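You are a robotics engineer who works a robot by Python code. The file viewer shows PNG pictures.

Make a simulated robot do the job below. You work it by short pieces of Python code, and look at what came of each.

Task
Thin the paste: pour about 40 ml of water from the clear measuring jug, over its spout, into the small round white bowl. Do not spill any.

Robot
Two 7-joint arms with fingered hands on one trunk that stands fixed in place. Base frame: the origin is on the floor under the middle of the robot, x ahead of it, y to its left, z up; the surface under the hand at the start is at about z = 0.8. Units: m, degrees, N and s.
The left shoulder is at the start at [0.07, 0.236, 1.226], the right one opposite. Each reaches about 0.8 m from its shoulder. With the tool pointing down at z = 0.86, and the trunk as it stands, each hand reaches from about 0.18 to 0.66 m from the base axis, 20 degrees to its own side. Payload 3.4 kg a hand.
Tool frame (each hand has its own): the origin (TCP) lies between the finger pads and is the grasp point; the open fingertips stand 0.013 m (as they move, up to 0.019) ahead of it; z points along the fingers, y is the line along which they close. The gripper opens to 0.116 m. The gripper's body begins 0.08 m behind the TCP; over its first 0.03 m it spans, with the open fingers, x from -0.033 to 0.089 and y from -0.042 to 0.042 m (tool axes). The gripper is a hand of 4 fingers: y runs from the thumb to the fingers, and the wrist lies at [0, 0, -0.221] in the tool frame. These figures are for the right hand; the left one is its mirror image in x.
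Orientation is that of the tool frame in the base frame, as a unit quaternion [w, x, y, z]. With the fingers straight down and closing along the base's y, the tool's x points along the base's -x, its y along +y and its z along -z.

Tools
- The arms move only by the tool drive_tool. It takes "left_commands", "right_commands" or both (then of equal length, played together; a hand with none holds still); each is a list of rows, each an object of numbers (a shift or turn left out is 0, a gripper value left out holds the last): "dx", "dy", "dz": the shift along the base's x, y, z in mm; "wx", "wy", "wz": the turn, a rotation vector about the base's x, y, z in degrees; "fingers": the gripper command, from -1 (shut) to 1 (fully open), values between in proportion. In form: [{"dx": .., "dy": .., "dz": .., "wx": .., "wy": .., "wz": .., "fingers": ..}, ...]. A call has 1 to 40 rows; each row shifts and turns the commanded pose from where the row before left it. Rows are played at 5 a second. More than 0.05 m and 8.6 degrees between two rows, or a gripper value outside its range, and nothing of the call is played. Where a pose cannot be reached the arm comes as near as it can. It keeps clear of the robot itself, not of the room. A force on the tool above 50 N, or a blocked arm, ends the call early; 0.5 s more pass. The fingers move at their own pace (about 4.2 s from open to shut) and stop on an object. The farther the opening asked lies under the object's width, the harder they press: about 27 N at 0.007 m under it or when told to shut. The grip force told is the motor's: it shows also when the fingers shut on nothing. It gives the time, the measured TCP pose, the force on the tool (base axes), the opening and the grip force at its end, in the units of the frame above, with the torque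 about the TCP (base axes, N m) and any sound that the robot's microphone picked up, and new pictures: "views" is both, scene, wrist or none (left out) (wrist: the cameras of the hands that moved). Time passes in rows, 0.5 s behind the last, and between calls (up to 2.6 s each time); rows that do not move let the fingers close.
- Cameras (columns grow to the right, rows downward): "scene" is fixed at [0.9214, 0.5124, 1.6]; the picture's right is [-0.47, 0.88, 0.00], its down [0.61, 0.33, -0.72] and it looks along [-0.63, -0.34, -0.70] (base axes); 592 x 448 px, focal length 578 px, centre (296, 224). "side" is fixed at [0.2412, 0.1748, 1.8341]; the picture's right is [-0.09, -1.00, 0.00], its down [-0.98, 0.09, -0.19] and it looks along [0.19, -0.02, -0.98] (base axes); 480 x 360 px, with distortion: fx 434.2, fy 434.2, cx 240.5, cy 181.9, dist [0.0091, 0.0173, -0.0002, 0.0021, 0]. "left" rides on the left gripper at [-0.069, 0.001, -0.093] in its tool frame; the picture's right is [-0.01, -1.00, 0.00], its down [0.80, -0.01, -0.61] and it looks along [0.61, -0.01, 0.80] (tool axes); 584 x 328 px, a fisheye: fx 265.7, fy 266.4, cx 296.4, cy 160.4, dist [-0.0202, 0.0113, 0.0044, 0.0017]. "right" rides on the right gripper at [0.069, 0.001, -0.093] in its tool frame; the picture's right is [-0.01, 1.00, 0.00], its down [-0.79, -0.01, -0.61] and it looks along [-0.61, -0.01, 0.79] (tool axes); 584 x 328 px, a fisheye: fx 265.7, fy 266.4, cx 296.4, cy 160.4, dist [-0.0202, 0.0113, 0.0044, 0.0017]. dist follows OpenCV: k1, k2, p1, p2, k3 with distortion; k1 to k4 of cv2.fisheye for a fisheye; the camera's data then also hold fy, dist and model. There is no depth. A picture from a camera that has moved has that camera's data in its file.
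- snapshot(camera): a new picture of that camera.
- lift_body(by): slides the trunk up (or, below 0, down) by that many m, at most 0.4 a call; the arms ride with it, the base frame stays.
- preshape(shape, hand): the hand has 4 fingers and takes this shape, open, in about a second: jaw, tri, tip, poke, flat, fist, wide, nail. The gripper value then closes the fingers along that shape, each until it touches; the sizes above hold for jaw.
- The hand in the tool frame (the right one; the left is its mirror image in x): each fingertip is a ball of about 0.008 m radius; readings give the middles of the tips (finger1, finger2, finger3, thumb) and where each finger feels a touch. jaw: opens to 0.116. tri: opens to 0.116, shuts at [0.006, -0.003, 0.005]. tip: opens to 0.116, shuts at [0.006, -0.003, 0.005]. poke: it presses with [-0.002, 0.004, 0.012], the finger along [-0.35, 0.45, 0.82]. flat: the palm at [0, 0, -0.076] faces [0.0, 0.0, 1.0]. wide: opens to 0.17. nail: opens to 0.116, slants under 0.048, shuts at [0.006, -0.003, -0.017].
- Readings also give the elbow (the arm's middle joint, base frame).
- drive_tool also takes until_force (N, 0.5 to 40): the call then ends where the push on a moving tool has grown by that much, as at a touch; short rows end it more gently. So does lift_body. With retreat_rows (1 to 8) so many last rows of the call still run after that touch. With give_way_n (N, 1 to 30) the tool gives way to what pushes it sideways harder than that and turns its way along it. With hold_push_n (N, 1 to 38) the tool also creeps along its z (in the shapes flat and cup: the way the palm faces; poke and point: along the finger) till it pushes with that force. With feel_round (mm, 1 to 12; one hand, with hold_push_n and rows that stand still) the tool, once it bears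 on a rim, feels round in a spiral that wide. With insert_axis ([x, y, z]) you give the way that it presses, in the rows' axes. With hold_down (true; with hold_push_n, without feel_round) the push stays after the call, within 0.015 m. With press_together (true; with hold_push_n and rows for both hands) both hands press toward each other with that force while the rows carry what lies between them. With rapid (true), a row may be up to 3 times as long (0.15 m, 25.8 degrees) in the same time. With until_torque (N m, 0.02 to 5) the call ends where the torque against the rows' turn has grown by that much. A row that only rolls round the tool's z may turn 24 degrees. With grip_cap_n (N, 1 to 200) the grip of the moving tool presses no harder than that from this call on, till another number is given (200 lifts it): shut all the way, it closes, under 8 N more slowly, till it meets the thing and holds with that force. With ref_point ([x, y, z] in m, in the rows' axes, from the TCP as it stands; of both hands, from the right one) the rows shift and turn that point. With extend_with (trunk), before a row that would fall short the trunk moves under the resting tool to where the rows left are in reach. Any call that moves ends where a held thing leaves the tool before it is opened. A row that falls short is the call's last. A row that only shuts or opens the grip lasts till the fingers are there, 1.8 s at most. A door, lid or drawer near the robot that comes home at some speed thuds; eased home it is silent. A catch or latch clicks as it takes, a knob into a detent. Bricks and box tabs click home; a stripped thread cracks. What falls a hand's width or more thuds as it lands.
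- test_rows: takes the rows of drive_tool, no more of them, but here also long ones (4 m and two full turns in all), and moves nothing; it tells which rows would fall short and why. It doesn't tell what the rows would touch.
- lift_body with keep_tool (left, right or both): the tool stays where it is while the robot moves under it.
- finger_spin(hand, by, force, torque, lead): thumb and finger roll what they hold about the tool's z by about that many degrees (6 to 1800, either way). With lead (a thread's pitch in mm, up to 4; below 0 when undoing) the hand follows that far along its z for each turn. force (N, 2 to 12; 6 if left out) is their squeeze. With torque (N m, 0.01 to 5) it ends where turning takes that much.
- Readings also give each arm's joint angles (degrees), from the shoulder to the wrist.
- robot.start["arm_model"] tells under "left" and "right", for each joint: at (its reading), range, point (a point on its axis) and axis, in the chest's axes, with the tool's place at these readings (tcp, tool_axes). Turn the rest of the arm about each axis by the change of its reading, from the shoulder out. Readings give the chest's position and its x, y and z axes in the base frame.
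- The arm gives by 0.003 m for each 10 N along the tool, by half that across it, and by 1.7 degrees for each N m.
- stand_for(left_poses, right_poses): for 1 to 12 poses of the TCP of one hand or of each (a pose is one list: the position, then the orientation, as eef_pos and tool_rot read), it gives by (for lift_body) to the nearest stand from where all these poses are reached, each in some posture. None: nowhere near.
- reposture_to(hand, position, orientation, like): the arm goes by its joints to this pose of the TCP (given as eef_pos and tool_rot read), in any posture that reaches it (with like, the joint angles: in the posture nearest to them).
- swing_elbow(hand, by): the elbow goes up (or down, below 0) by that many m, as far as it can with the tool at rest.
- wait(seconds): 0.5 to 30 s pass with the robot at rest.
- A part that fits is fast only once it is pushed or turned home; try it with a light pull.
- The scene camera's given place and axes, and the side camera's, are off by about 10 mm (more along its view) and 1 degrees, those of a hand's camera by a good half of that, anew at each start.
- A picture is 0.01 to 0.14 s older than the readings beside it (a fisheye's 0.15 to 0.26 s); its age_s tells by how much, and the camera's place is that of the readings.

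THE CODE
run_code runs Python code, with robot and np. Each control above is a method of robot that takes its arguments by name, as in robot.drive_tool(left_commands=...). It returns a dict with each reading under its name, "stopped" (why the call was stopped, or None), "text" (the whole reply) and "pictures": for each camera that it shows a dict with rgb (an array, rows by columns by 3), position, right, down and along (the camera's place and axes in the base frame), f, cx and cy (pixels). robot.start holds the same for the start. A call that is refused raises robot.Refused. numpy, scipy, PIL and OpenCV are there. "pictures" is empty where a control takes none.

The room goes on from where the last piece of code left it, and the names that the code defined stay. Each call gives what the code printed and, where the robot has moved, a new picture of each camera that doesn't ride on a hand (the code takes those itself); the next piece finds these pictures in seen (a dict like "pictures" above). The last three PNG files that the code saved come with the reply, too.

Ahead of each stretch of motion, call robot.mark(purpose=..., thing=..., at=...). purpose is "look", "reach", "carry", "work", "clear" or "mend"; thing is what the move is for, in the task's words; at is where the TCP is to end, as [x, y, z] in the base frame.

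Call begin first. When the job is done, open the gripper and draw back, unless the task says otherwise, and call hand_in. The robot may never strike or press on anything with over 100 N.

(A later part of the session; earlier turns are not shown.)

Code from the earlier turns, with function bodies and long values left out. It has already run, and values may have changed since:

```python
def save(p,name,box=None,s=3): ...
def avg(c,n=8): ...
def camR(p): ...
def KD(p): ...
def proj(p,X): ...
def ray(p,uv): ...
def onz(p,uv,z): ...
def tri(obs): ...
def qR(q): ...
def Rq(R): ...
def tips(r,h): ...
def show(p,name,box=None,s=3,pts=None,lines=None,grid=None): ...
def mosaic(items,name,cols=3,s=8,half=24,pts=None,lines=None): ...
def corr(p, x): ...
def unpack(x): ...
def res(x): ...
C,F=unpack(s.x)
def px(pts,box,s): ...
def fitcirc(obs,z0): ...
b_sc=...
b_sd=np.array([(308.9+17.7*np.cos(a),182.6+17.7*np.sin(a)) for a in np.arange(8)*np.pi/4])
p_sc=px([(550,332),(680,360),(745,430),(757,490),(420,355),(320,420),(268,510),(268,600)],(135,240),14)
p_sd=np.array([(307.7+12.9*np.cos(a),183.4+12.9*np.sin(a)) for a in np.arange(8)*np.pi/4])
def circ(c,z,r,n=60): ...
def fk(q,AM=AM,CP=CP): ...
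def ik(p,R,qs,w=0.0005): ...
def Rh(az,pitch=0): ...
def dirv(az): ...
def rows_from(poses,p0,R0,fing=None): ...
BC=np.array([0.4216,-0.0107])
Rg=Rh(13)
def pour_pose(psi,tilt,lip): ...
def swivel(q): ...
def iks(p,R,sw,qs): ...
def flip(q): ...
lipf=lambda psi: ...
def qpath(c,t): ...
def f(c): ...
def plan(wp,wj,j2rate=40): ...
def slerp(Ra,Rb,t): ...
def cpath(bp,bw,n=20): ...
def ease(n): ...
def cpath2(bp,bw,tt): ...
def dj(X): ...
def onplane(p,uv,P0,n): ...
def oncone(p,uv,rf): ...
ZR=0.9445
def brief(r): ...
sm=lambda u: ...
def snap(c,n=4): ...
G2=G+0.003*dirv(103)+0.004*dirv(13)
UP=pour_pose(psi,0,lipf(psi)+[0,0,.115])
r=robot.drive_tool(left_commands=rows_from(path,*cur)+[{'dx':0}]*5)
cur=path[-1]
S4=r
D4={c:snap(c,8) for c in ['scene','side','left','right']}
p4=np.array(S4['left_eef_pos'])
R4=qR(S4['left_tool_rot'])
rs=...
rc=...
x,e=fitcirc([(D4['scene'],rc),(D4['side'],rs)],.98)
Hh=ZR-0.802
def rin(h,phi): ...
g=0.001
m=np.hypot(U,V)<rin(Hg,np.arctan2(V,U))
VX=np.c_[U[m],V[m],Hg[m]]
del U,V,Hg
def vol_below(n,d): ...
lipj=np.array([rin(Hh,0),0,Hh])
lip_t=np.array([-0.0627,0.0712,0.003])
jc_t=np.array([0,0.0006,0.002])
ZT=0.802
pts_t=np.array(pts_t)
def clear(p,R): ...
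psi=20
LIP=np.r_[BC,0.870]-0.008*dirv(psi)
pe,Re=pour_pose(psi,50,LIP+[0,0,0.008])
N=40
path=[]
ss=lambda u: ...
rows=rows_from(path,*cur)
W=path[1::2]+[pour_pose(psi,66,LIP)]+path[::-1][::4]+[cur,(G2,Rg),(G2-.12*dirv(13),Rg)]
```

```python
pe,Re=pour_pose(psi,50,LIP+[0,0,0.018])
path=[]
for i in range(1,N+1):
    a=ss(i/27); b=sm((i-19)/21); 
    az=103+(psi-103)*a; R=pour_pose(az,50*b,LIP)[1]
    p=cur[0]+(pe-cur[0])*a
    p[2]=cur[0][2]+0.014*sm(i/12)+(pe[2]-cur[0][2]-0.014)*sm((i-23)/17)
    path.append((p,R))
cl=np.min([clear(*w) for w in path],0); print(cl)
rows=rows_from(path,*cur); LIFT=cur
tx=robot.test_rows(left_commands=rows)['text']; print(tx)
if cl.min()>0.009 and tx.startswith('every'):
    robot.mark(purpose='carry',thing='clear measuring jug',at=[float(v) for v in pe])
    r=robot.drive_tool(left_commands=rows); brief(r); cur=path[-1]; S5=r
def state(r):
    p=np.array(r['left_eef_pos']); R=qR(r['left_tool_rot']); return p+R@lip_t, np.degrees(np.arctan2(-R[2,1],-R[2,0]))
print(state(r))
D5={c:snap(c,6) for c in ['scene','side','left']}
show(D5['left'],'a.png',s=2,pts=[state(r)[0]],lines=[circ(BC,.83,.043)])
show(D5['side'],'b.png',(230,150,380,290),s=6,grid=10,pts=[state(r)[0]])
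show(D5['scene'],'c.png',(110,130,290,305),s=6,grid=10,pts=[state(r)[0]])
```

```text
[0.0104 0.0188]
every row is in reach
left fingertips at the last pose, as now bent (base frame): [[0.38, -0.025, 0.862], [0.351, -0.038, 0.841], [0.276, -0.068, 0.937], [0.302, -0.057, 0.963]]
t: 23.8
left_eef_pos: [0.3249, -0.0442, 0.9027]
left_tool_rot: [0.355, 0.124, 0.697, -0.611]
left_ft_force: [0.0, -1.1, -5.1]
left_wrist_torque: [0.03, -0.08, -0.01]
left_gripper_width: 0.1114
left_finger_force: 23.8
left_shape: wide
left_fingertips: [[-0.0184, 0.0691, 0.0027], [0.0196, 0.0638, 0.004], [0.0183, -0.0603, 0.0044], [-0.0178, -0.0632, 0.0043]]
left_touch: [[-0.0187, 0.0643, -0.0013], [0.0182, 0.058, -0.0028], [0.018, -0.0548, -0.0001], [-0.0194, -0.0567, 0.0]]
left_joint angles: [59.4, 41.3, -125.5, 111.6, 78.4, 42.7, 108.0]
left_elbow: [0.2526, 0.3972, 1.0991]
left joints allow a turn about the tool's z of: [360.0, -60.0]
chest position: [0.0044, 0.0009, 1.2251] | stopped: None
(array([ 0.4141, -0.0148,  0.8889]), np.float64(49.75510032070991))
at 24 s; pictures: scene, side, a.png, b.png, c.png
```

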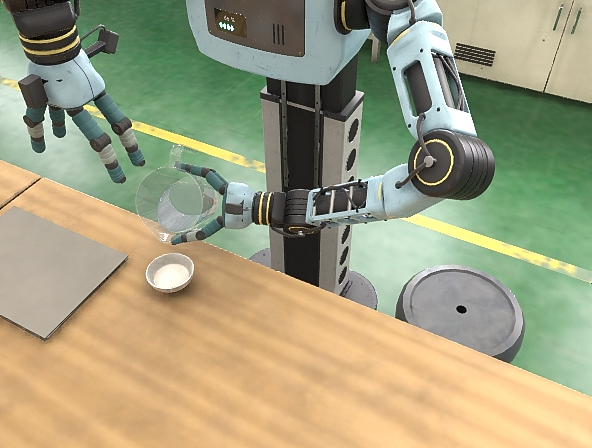

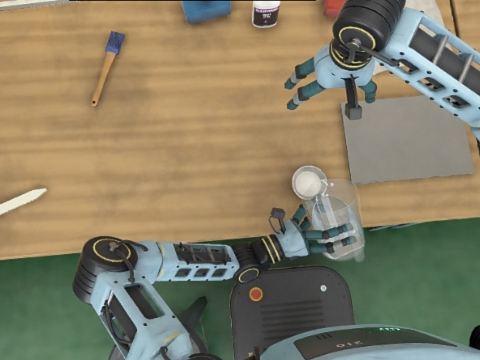

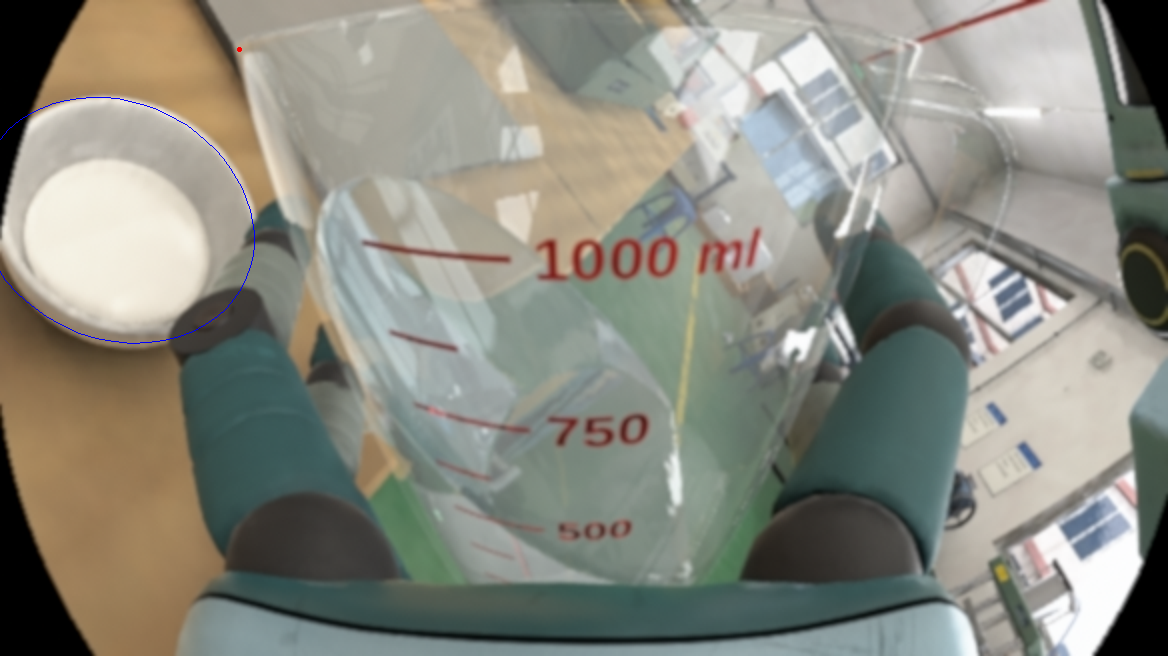

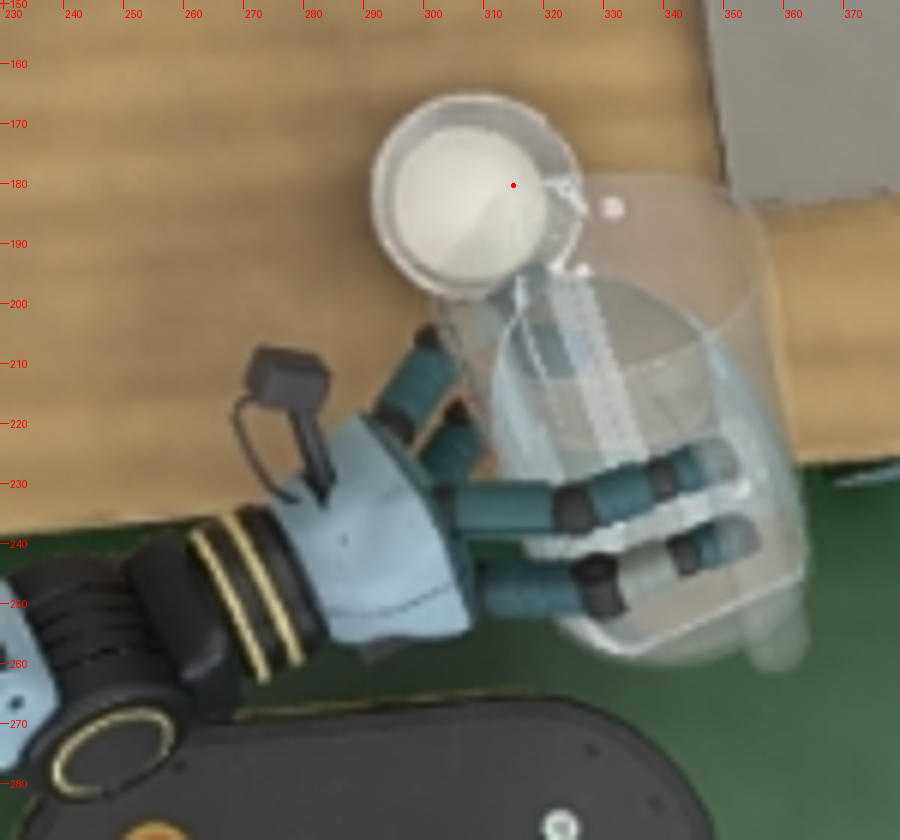

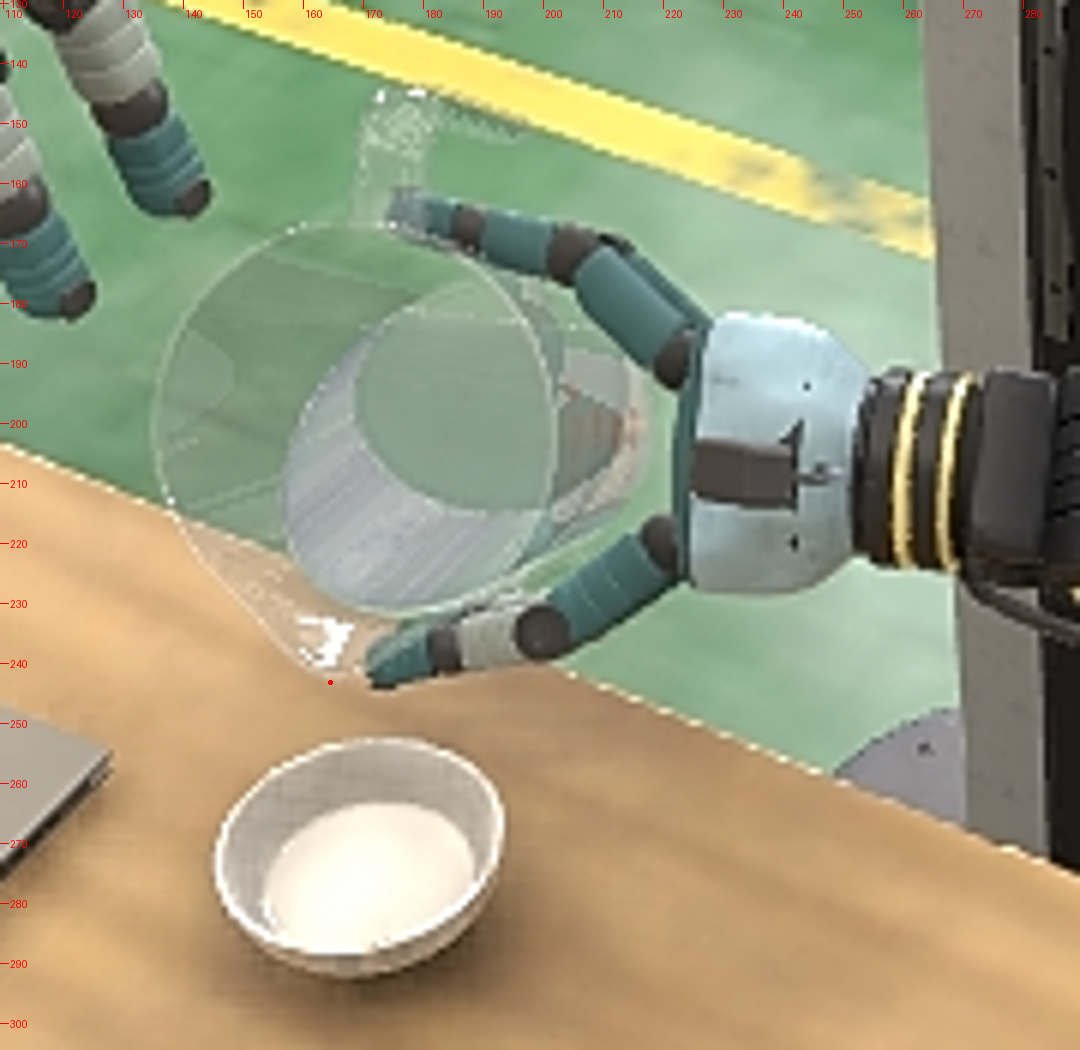

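```python
robot.mark(purpose='work',thing='water from the measuring jug into the white bowl',at=[float(v) for v in pour_pose(psi,57.5,LIP+[0,0,.003])[0]])
w0=robot.wait(seconds=3); brief(w0)
from scipy.optimize import brentq
def jugframe(r):
    p=np.array(r['left_eef_pos']); R=qR(r['left_tool_rot'])
    M=np.c_[R[:,1],-R[:,2],-R[:,0]]   # u,v,h
    o=p+R@np.array([-0.0627+Hh,0.001,0.002]); return o,M
def water_outline(r,Vml):
    o,M=jugframe(r); n=M[2]
    d=brentq(lambda d:vol_below(n,d)-Vml,-.06,.15,xtol=2e-5); out=[]
    for ph in np.linspace(-np.pi,np.pi,121):
        hs=np.linspace(0,Hh,600); rr=rin(hs,ph); X=np.c_[rr*np.cos(ph),rr*np.sin(ph),hs]
        k=X@n>d
        if not k[0]: out.append(o+M@X[np.argmax(k) if k.any() else -1])
    return np.array(out), lipj@n-d
wo,gap=water_outline(S5,358); print('lip above the level',gap)
show(D5['left'],'a.png',(0,30,145,190),s=7,grid=10)
show(D5['left'],'b.png',(100,10,380,300),s=4,grid=10,lines=[wo])
mosaic([(D5['scene'],(180,205)),(D5['side'],(330,215))],'c.png',cols=2,s=7,half=50,lines=[wo])
```

```text
t: 27.1
left_eef_pos: [0.325, -0.0441, 0.9027]
left_tool_rot: [0.354, 0.122, 0.697, -0.611]
left_ft_force: [0.1, -0.8, -5.5]
left_mean force: [0.0, -0.05, -5.01]
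left_wrist_torque: [0.05, -0.08, -0.02]
left_gripper_width: 0.1114
left_finger_force: 24.1
left_shape: wide
left_fingertips: [[-0.0184, 0.0691, 0.0027], [0.0196, 0.0638, 0.004], [0.0183, -0.0603, 0.0044], [-0.0178, -0.0632, 0.0043]]
left_touch: [[-0.0193, 0.0638, -0.0004], [0.0179, 0.0576, -0.0032], [0.0187, -0.055, -0.0002], [-0.0189, -0.0568, 0.0005]]
left_joint angles: [59.4, 41.3, -125.5, 111.6, 78.4, 42.7, 108.0]
left_elbow: [0.2526, 0.3972, 1.0991]
chest position: [0.0044, 0.0009, 1.2251] | stopped: None
lip above the level 0.010494439997299529
at 27 s; pictures: scene, side, a.png, b.png, c.png
```

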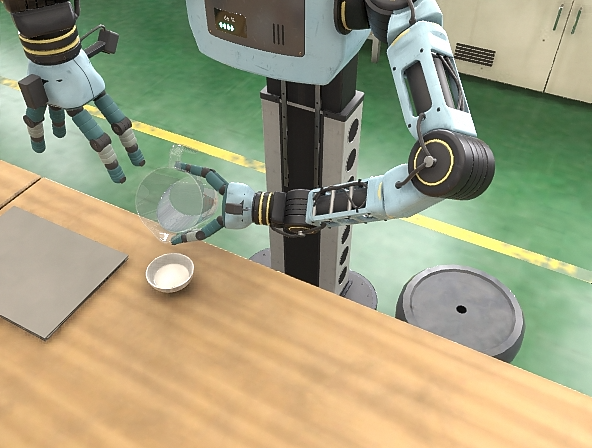

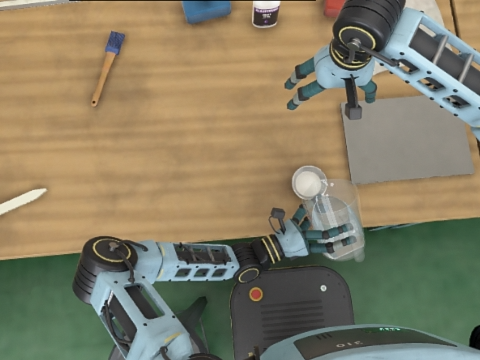

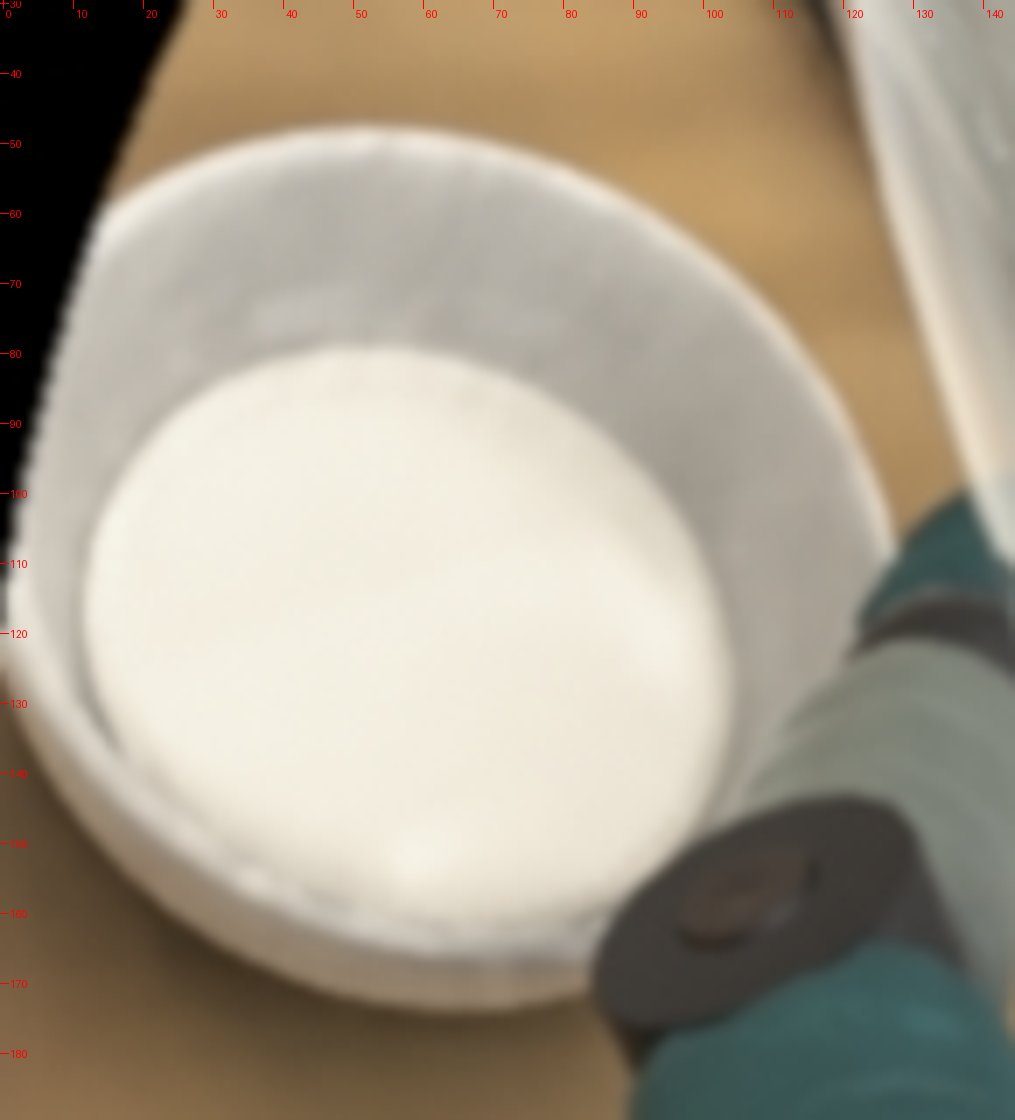

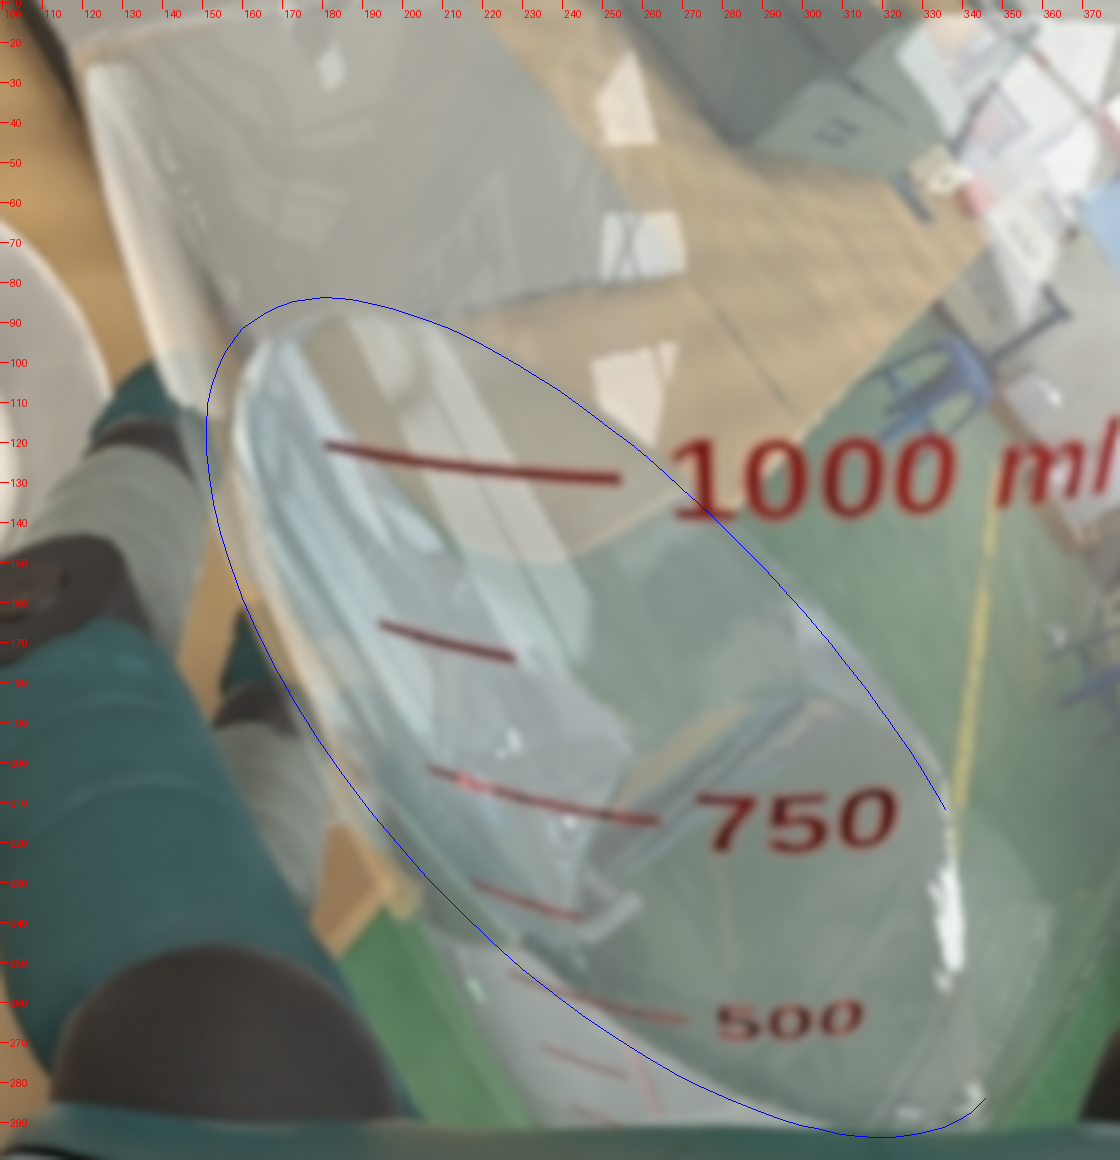

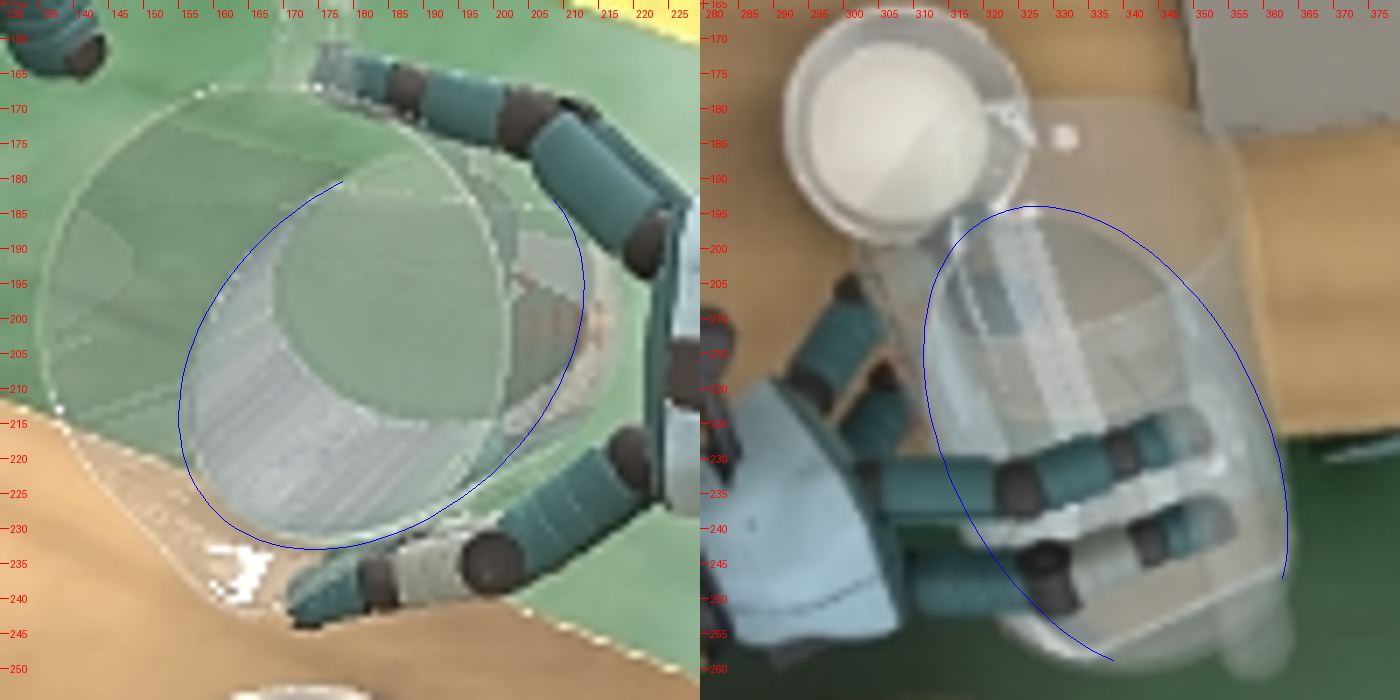

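```python
b_l=px([(110,198),(200,150),(290,128),(380,123),(480,137),(580,172),(680,232),(770,313),(840,410),(885,505),(3,650),(60,745),(150,833),(250,897),(370,944),(480,963),(570,962)],(0,30),7)
p_l=px([(370,345),(470,362),(560,402),(640,467),(700,560),(730,660),(725,770),(270,357),(190,397),(120,480),(85,580),(92,680)],(0,30),7)
xr,e=fitcirc([(C['sc'],b_sc),(C['sd'],b_sd),(D5['left'],b_l)],.83); print(xr,e)
xp,e=fitcirc([(C['sc'],p_sc),(C['sd'],p_sd),(D5['left'],p_l)],.81); print(xp,e)
def lipz(th): return np.interp(th,[50,55,58,62],[0.888,0.875,0.872,0.869])
def tilt_to(th0,th1,n,still=0,**kw):
    global cur
    path=[pour_pose(psi,th,np.r_[LIP[:2],lipz(th)]) for th in th0+(th1-th0)*ease(n)]
    r=robot.drive_tool(left_commands=rows_from(path,*cur)+[{'dx':0}]*still,**kw); cur=path[-1]; return r
r=tilt_to(50,55,10,still=3); brief(r); print(state(r)); S6=r
D6={c:snap(c,4) for c in ['scene','side','left']}
wo,gap=water_outline(r,358); print(gap)
show(D6['left'],'a.png',(0,0,380,300),s=3.5,grid=10,lines=[wo])
show(D6['scene'],'c.png',(120,150,240,305),s=6,grid=10,lines=[wo])
```

```text
[ 0.4219 -0.0113  0.8309  0.0426] [-0.3  0.7  1.3  1.2  1.5  1.5  1.5  1.2  1.6  0.1 -1.1 -1.4 -0.6 -0.3 -0.9 -0.1  1.6  1.9  0.3 -1.  -0.7 -0.5 -1.3 -0.7 -0.3  0.2  0.6  0.8  0.6
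  0.6  0.5  1.  -2.2 -1.9 -1.8 -1.6 -1.1 -0.6 -0.2]
[ 0.4215 -0.0115  0.8144  0.0313] [-1.4  0.   0.5  0.9 -1.4 -1.5 -1.3  0.2 -1.  -1.1  0.3  1.2  1.   0.7  0.8  0.2  0.4  0.6  1.   1.3  0.9  1.   1.4  0.1 -0.5 -1.4 -1.5 -1.5]
t: 29.7
left_eef_pos: [0.3256, -0.0439, 0.8988]
left_tool_rot: [0.327, 0.091, 0.7, -0.628]
left_ft_force: [0.0, 0.1, -5.0]
left_mean force: [0.06, 0.42, -5.15]
left_wrist_torque: [0.06, -0.06, -0.01]
left_gripper_width: 0.1112
left_finger_force: 23.9
left_shape: wide
left_fingertips: [[-0.0184, 0.0691, 0.0027], [0.0196, 0.0638, 0.004], [0.0188, -0.061, 0.0053], [-0.0188, -0.0634, 0.0039]]
left_touch: [[-0.0197, 0.063, -0.0006], [0.018, 0.0579, -0.0014], [0.0189, -0.0548, 0.0005], [-0.0192, -0.0568, -0.0001]]
left_joint angles: [57.3, 41.5, -123.5, 110.3, 76.1, 42.1, 114.5]
left_elbow: [0.2479, 0.4002, 1.0927]
left joints allow a turn about the tool's z of: [360.0, -60.0]
chest position: [0.0041, 0.0001, 1.2247] | stopped: None
(array([ 0.4132, -0.0151,  0.8763]), np.float64(55.08706617401413))
0.000469626687664329
at 30 s; pictures: scene, side, a.png, c.png
```

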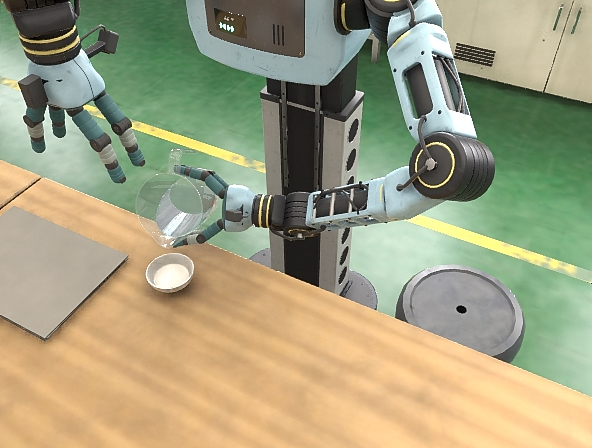

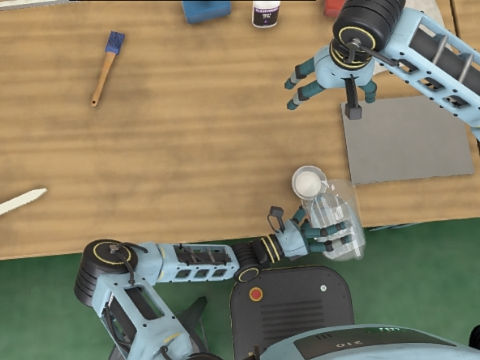

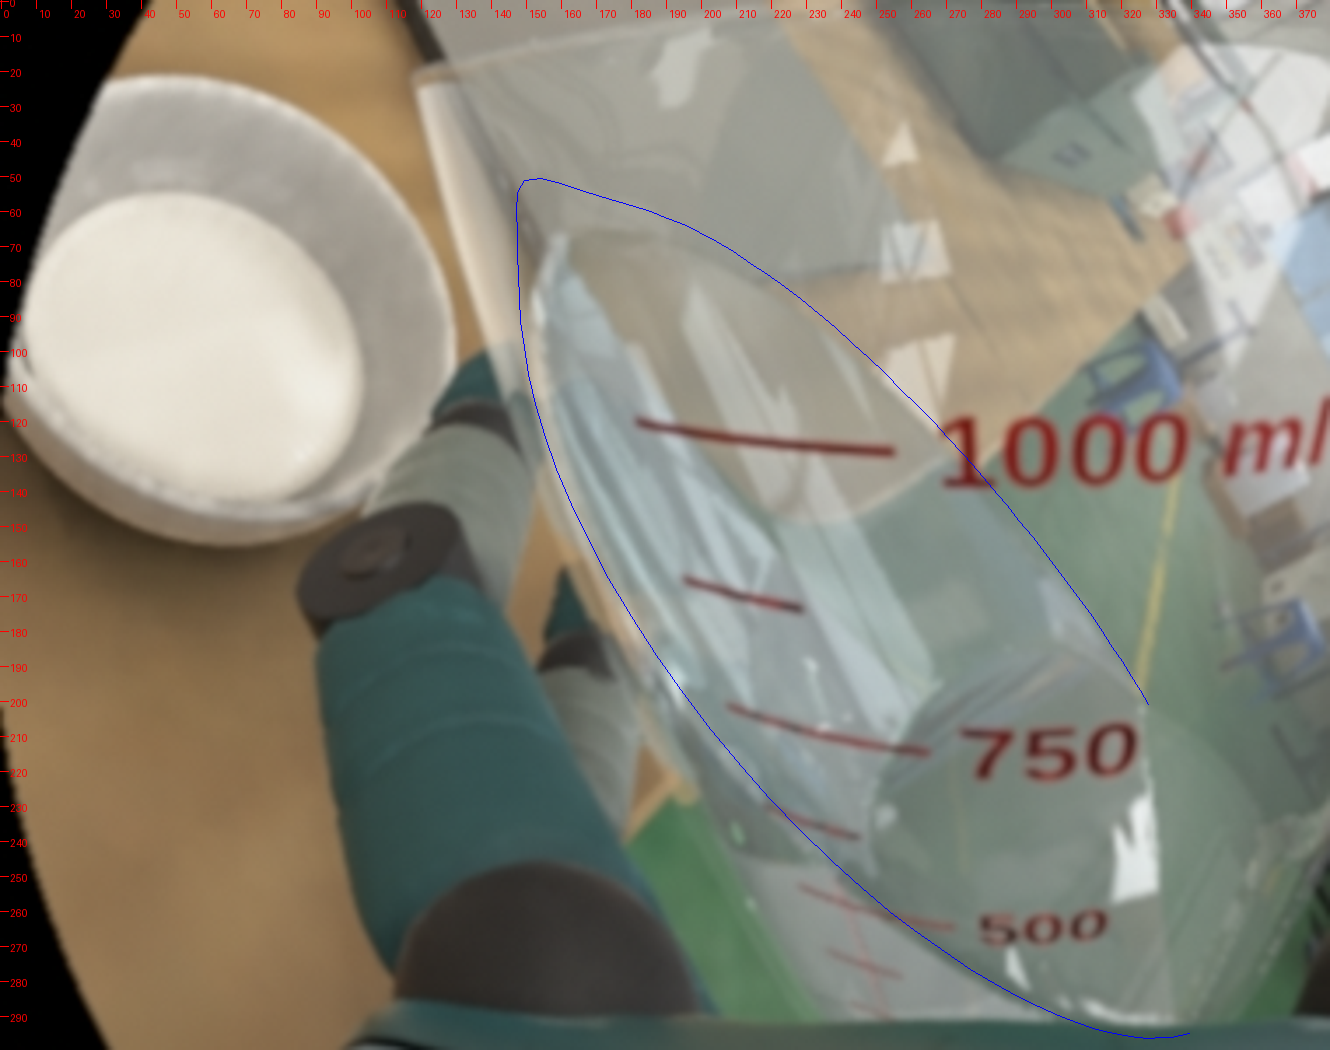

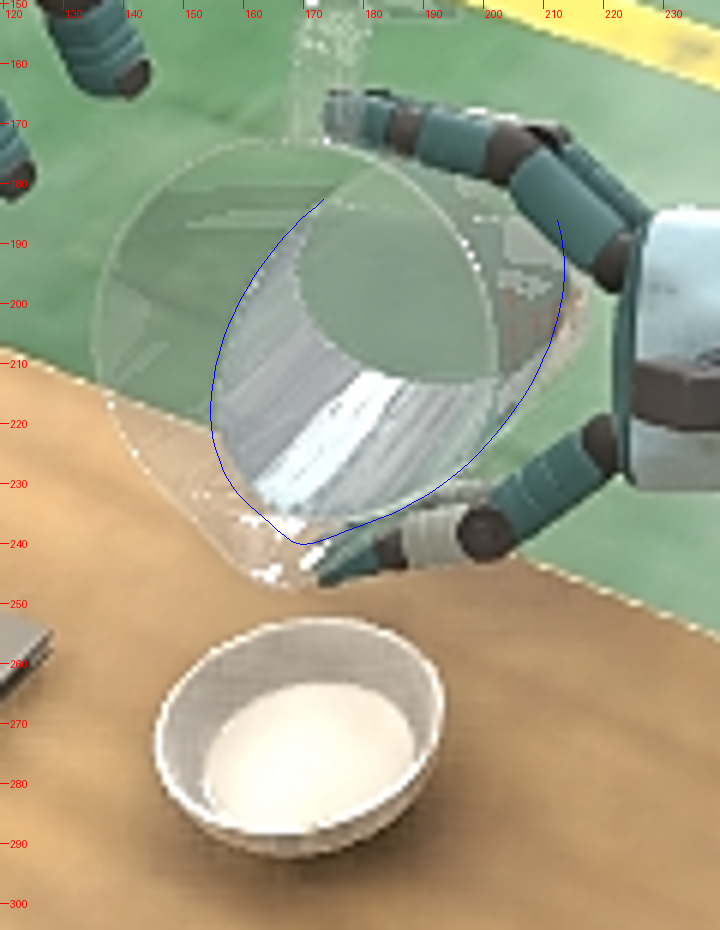

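```python
def look(r,V=None):
    D={c:snap(c,3) for c in ['scene','left']}
    show(D['left'],'a.png',(0,0,380,300),s=3.5,grid=10,lines=[circ(xp[:2],xp[2],xp[3])])
    show(D['scene'],'c.png',(120,150,240,305),s=6,grid=10)
    print('t',r['t'],state(r),r.get('left_mean force'),r['stopped'],[l for l in r['text'].split('\n') if 'sound' in l or 'heard' in l]); return D
r=tilt_to(55,56.5,4,still=3); S7=r; D7=look(r)
```

```text
t 31.6 (array([ 0.4127, -0.015 ,  0.8742]), np.float64(56.673005682196305)) [0.11, 0.1, -4.91] None []
at 32 s; pictures: scene, side, a.png, c.png
```

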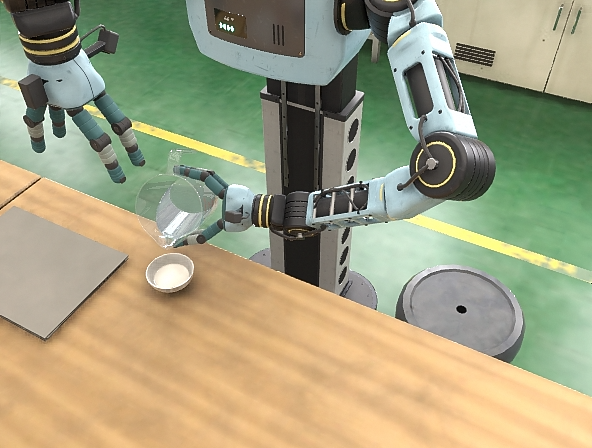

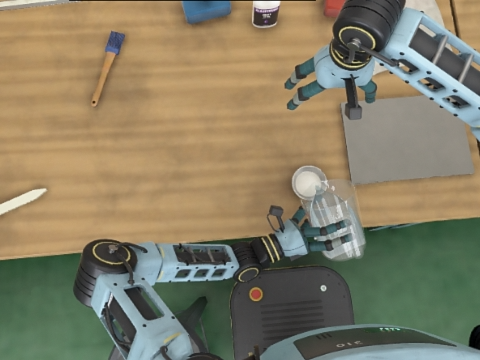

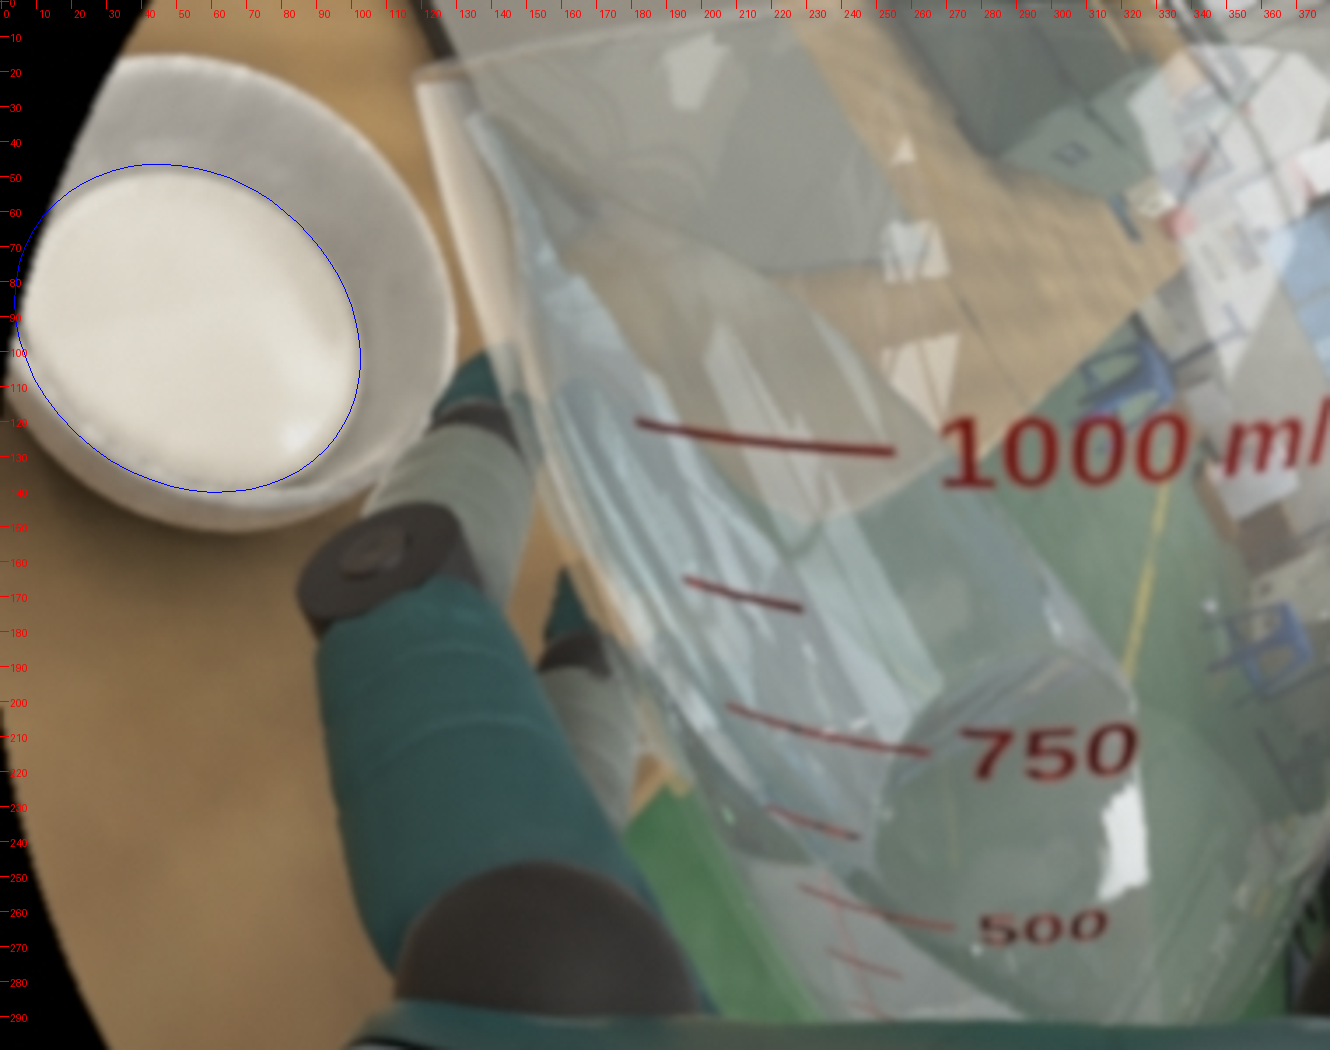

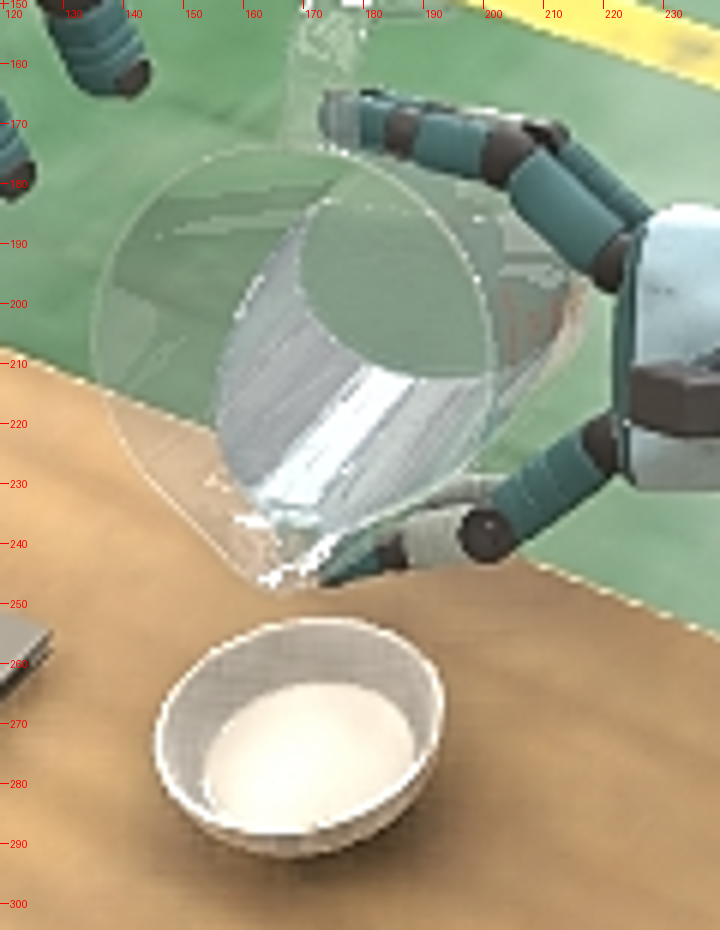

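```python
r=tilt_to(56.5,58.5,4,still=0); S8=r; D8=look(r)
```

```text
t 33.2 (array([ 0.4133, -0.0148,  0.873 ]), np.float64(58.4283936391935)) None None []
at 33 s; pictures: scene, side, a.png, c.png
```

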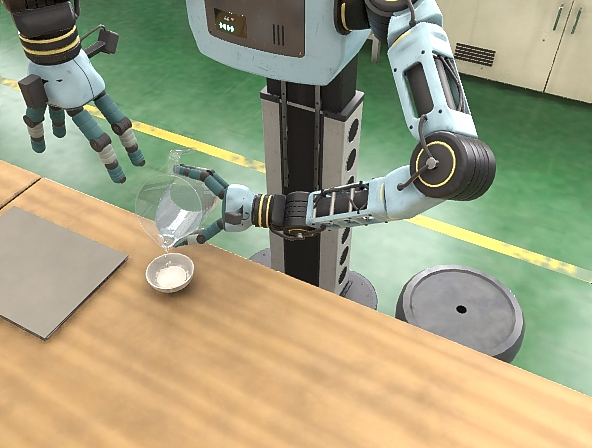

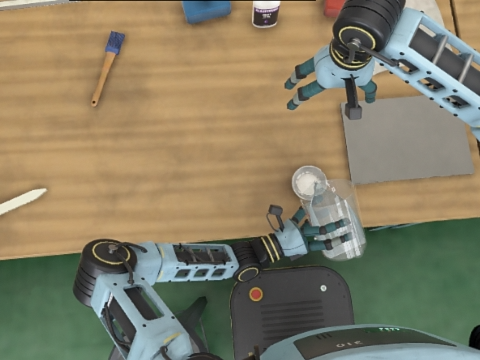

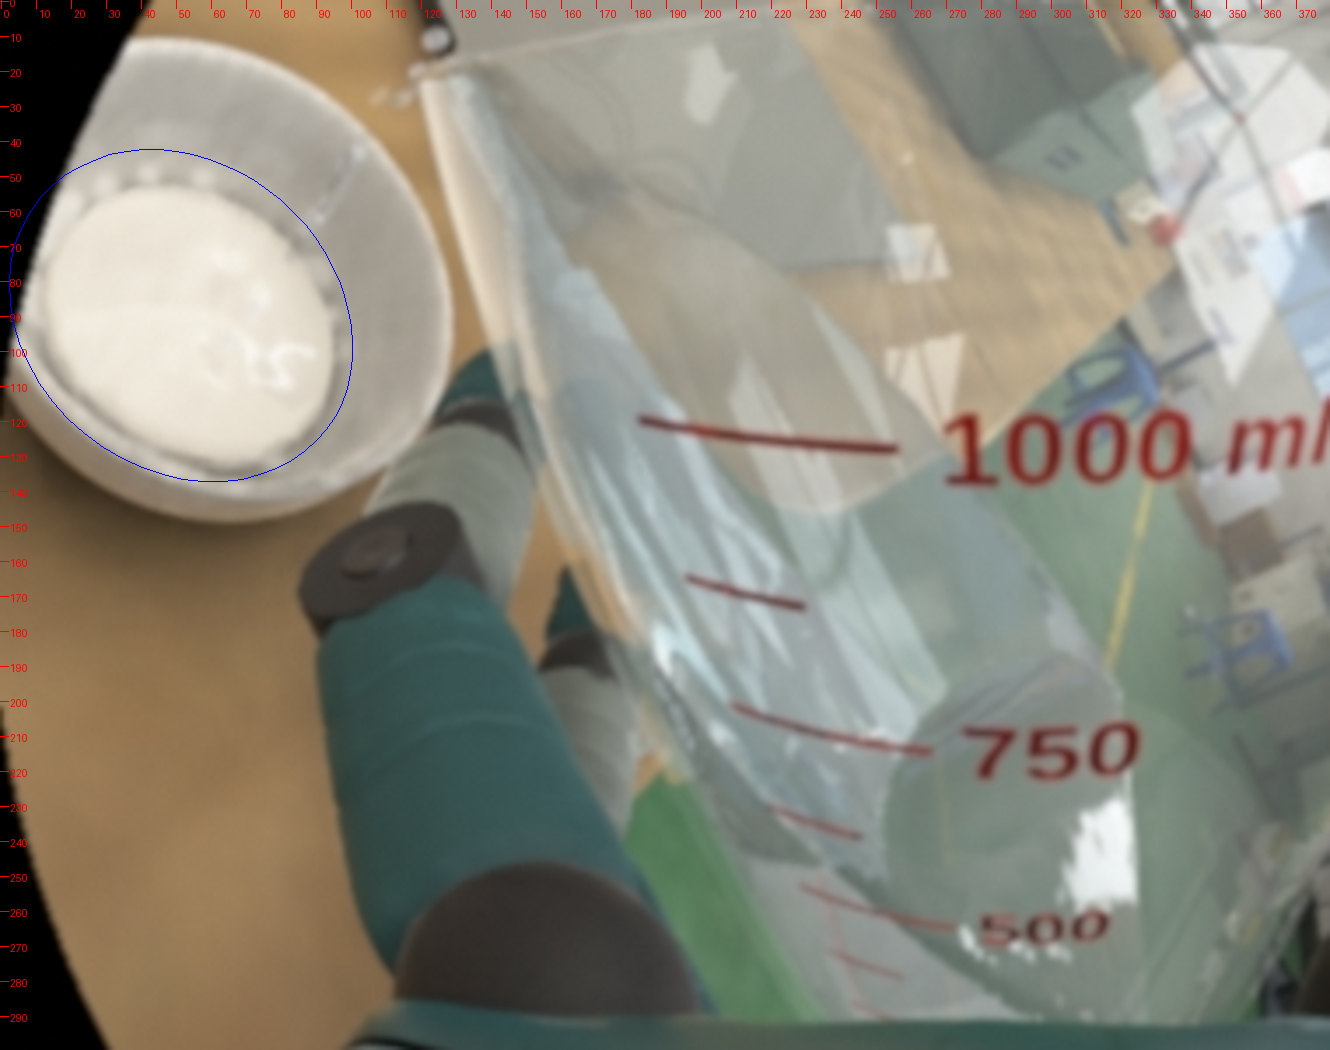

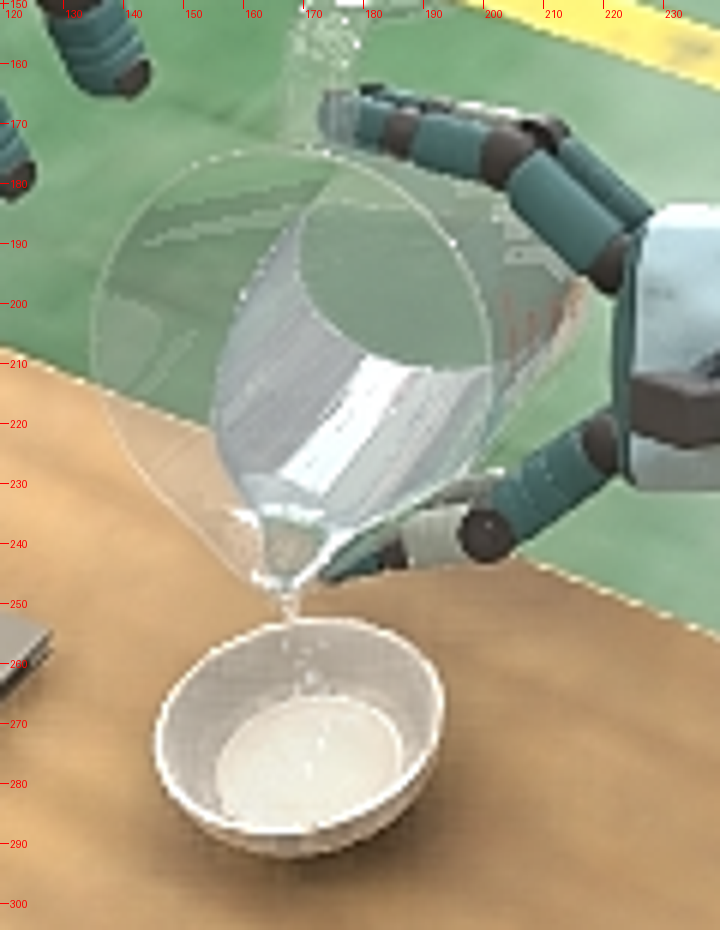

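```python
r=robot.wait(seconds=2); S9=r; D9=look(r); print(r['text'][-300:])
```

```text
t 37.9 (array([ 0.4133, -0.0147,  0.873 ]), np.float64(58.4283936391935)) [0.19, -0.04, -4.84] None []
], [0.0191, -0.0656, 0.0052]]
right_joint angles: [102.2, 5.8, -77.7, 61.9, -85.4, 107.6, 148.0]
right_elbow: [0.3359, -0.2354, 1.2883]
trunk travel left (down, up): [-0.732, 0.208]
chest position: [0.0041, 0.0002, 1.2247]
chest axes: [[1.0, 0.0, -0.0031], [0.0, 1.0, -0.0006], [0.0031, 0.0006, 1.0]]
at 38 s; pictures: scene, side, a.png, c.png
```

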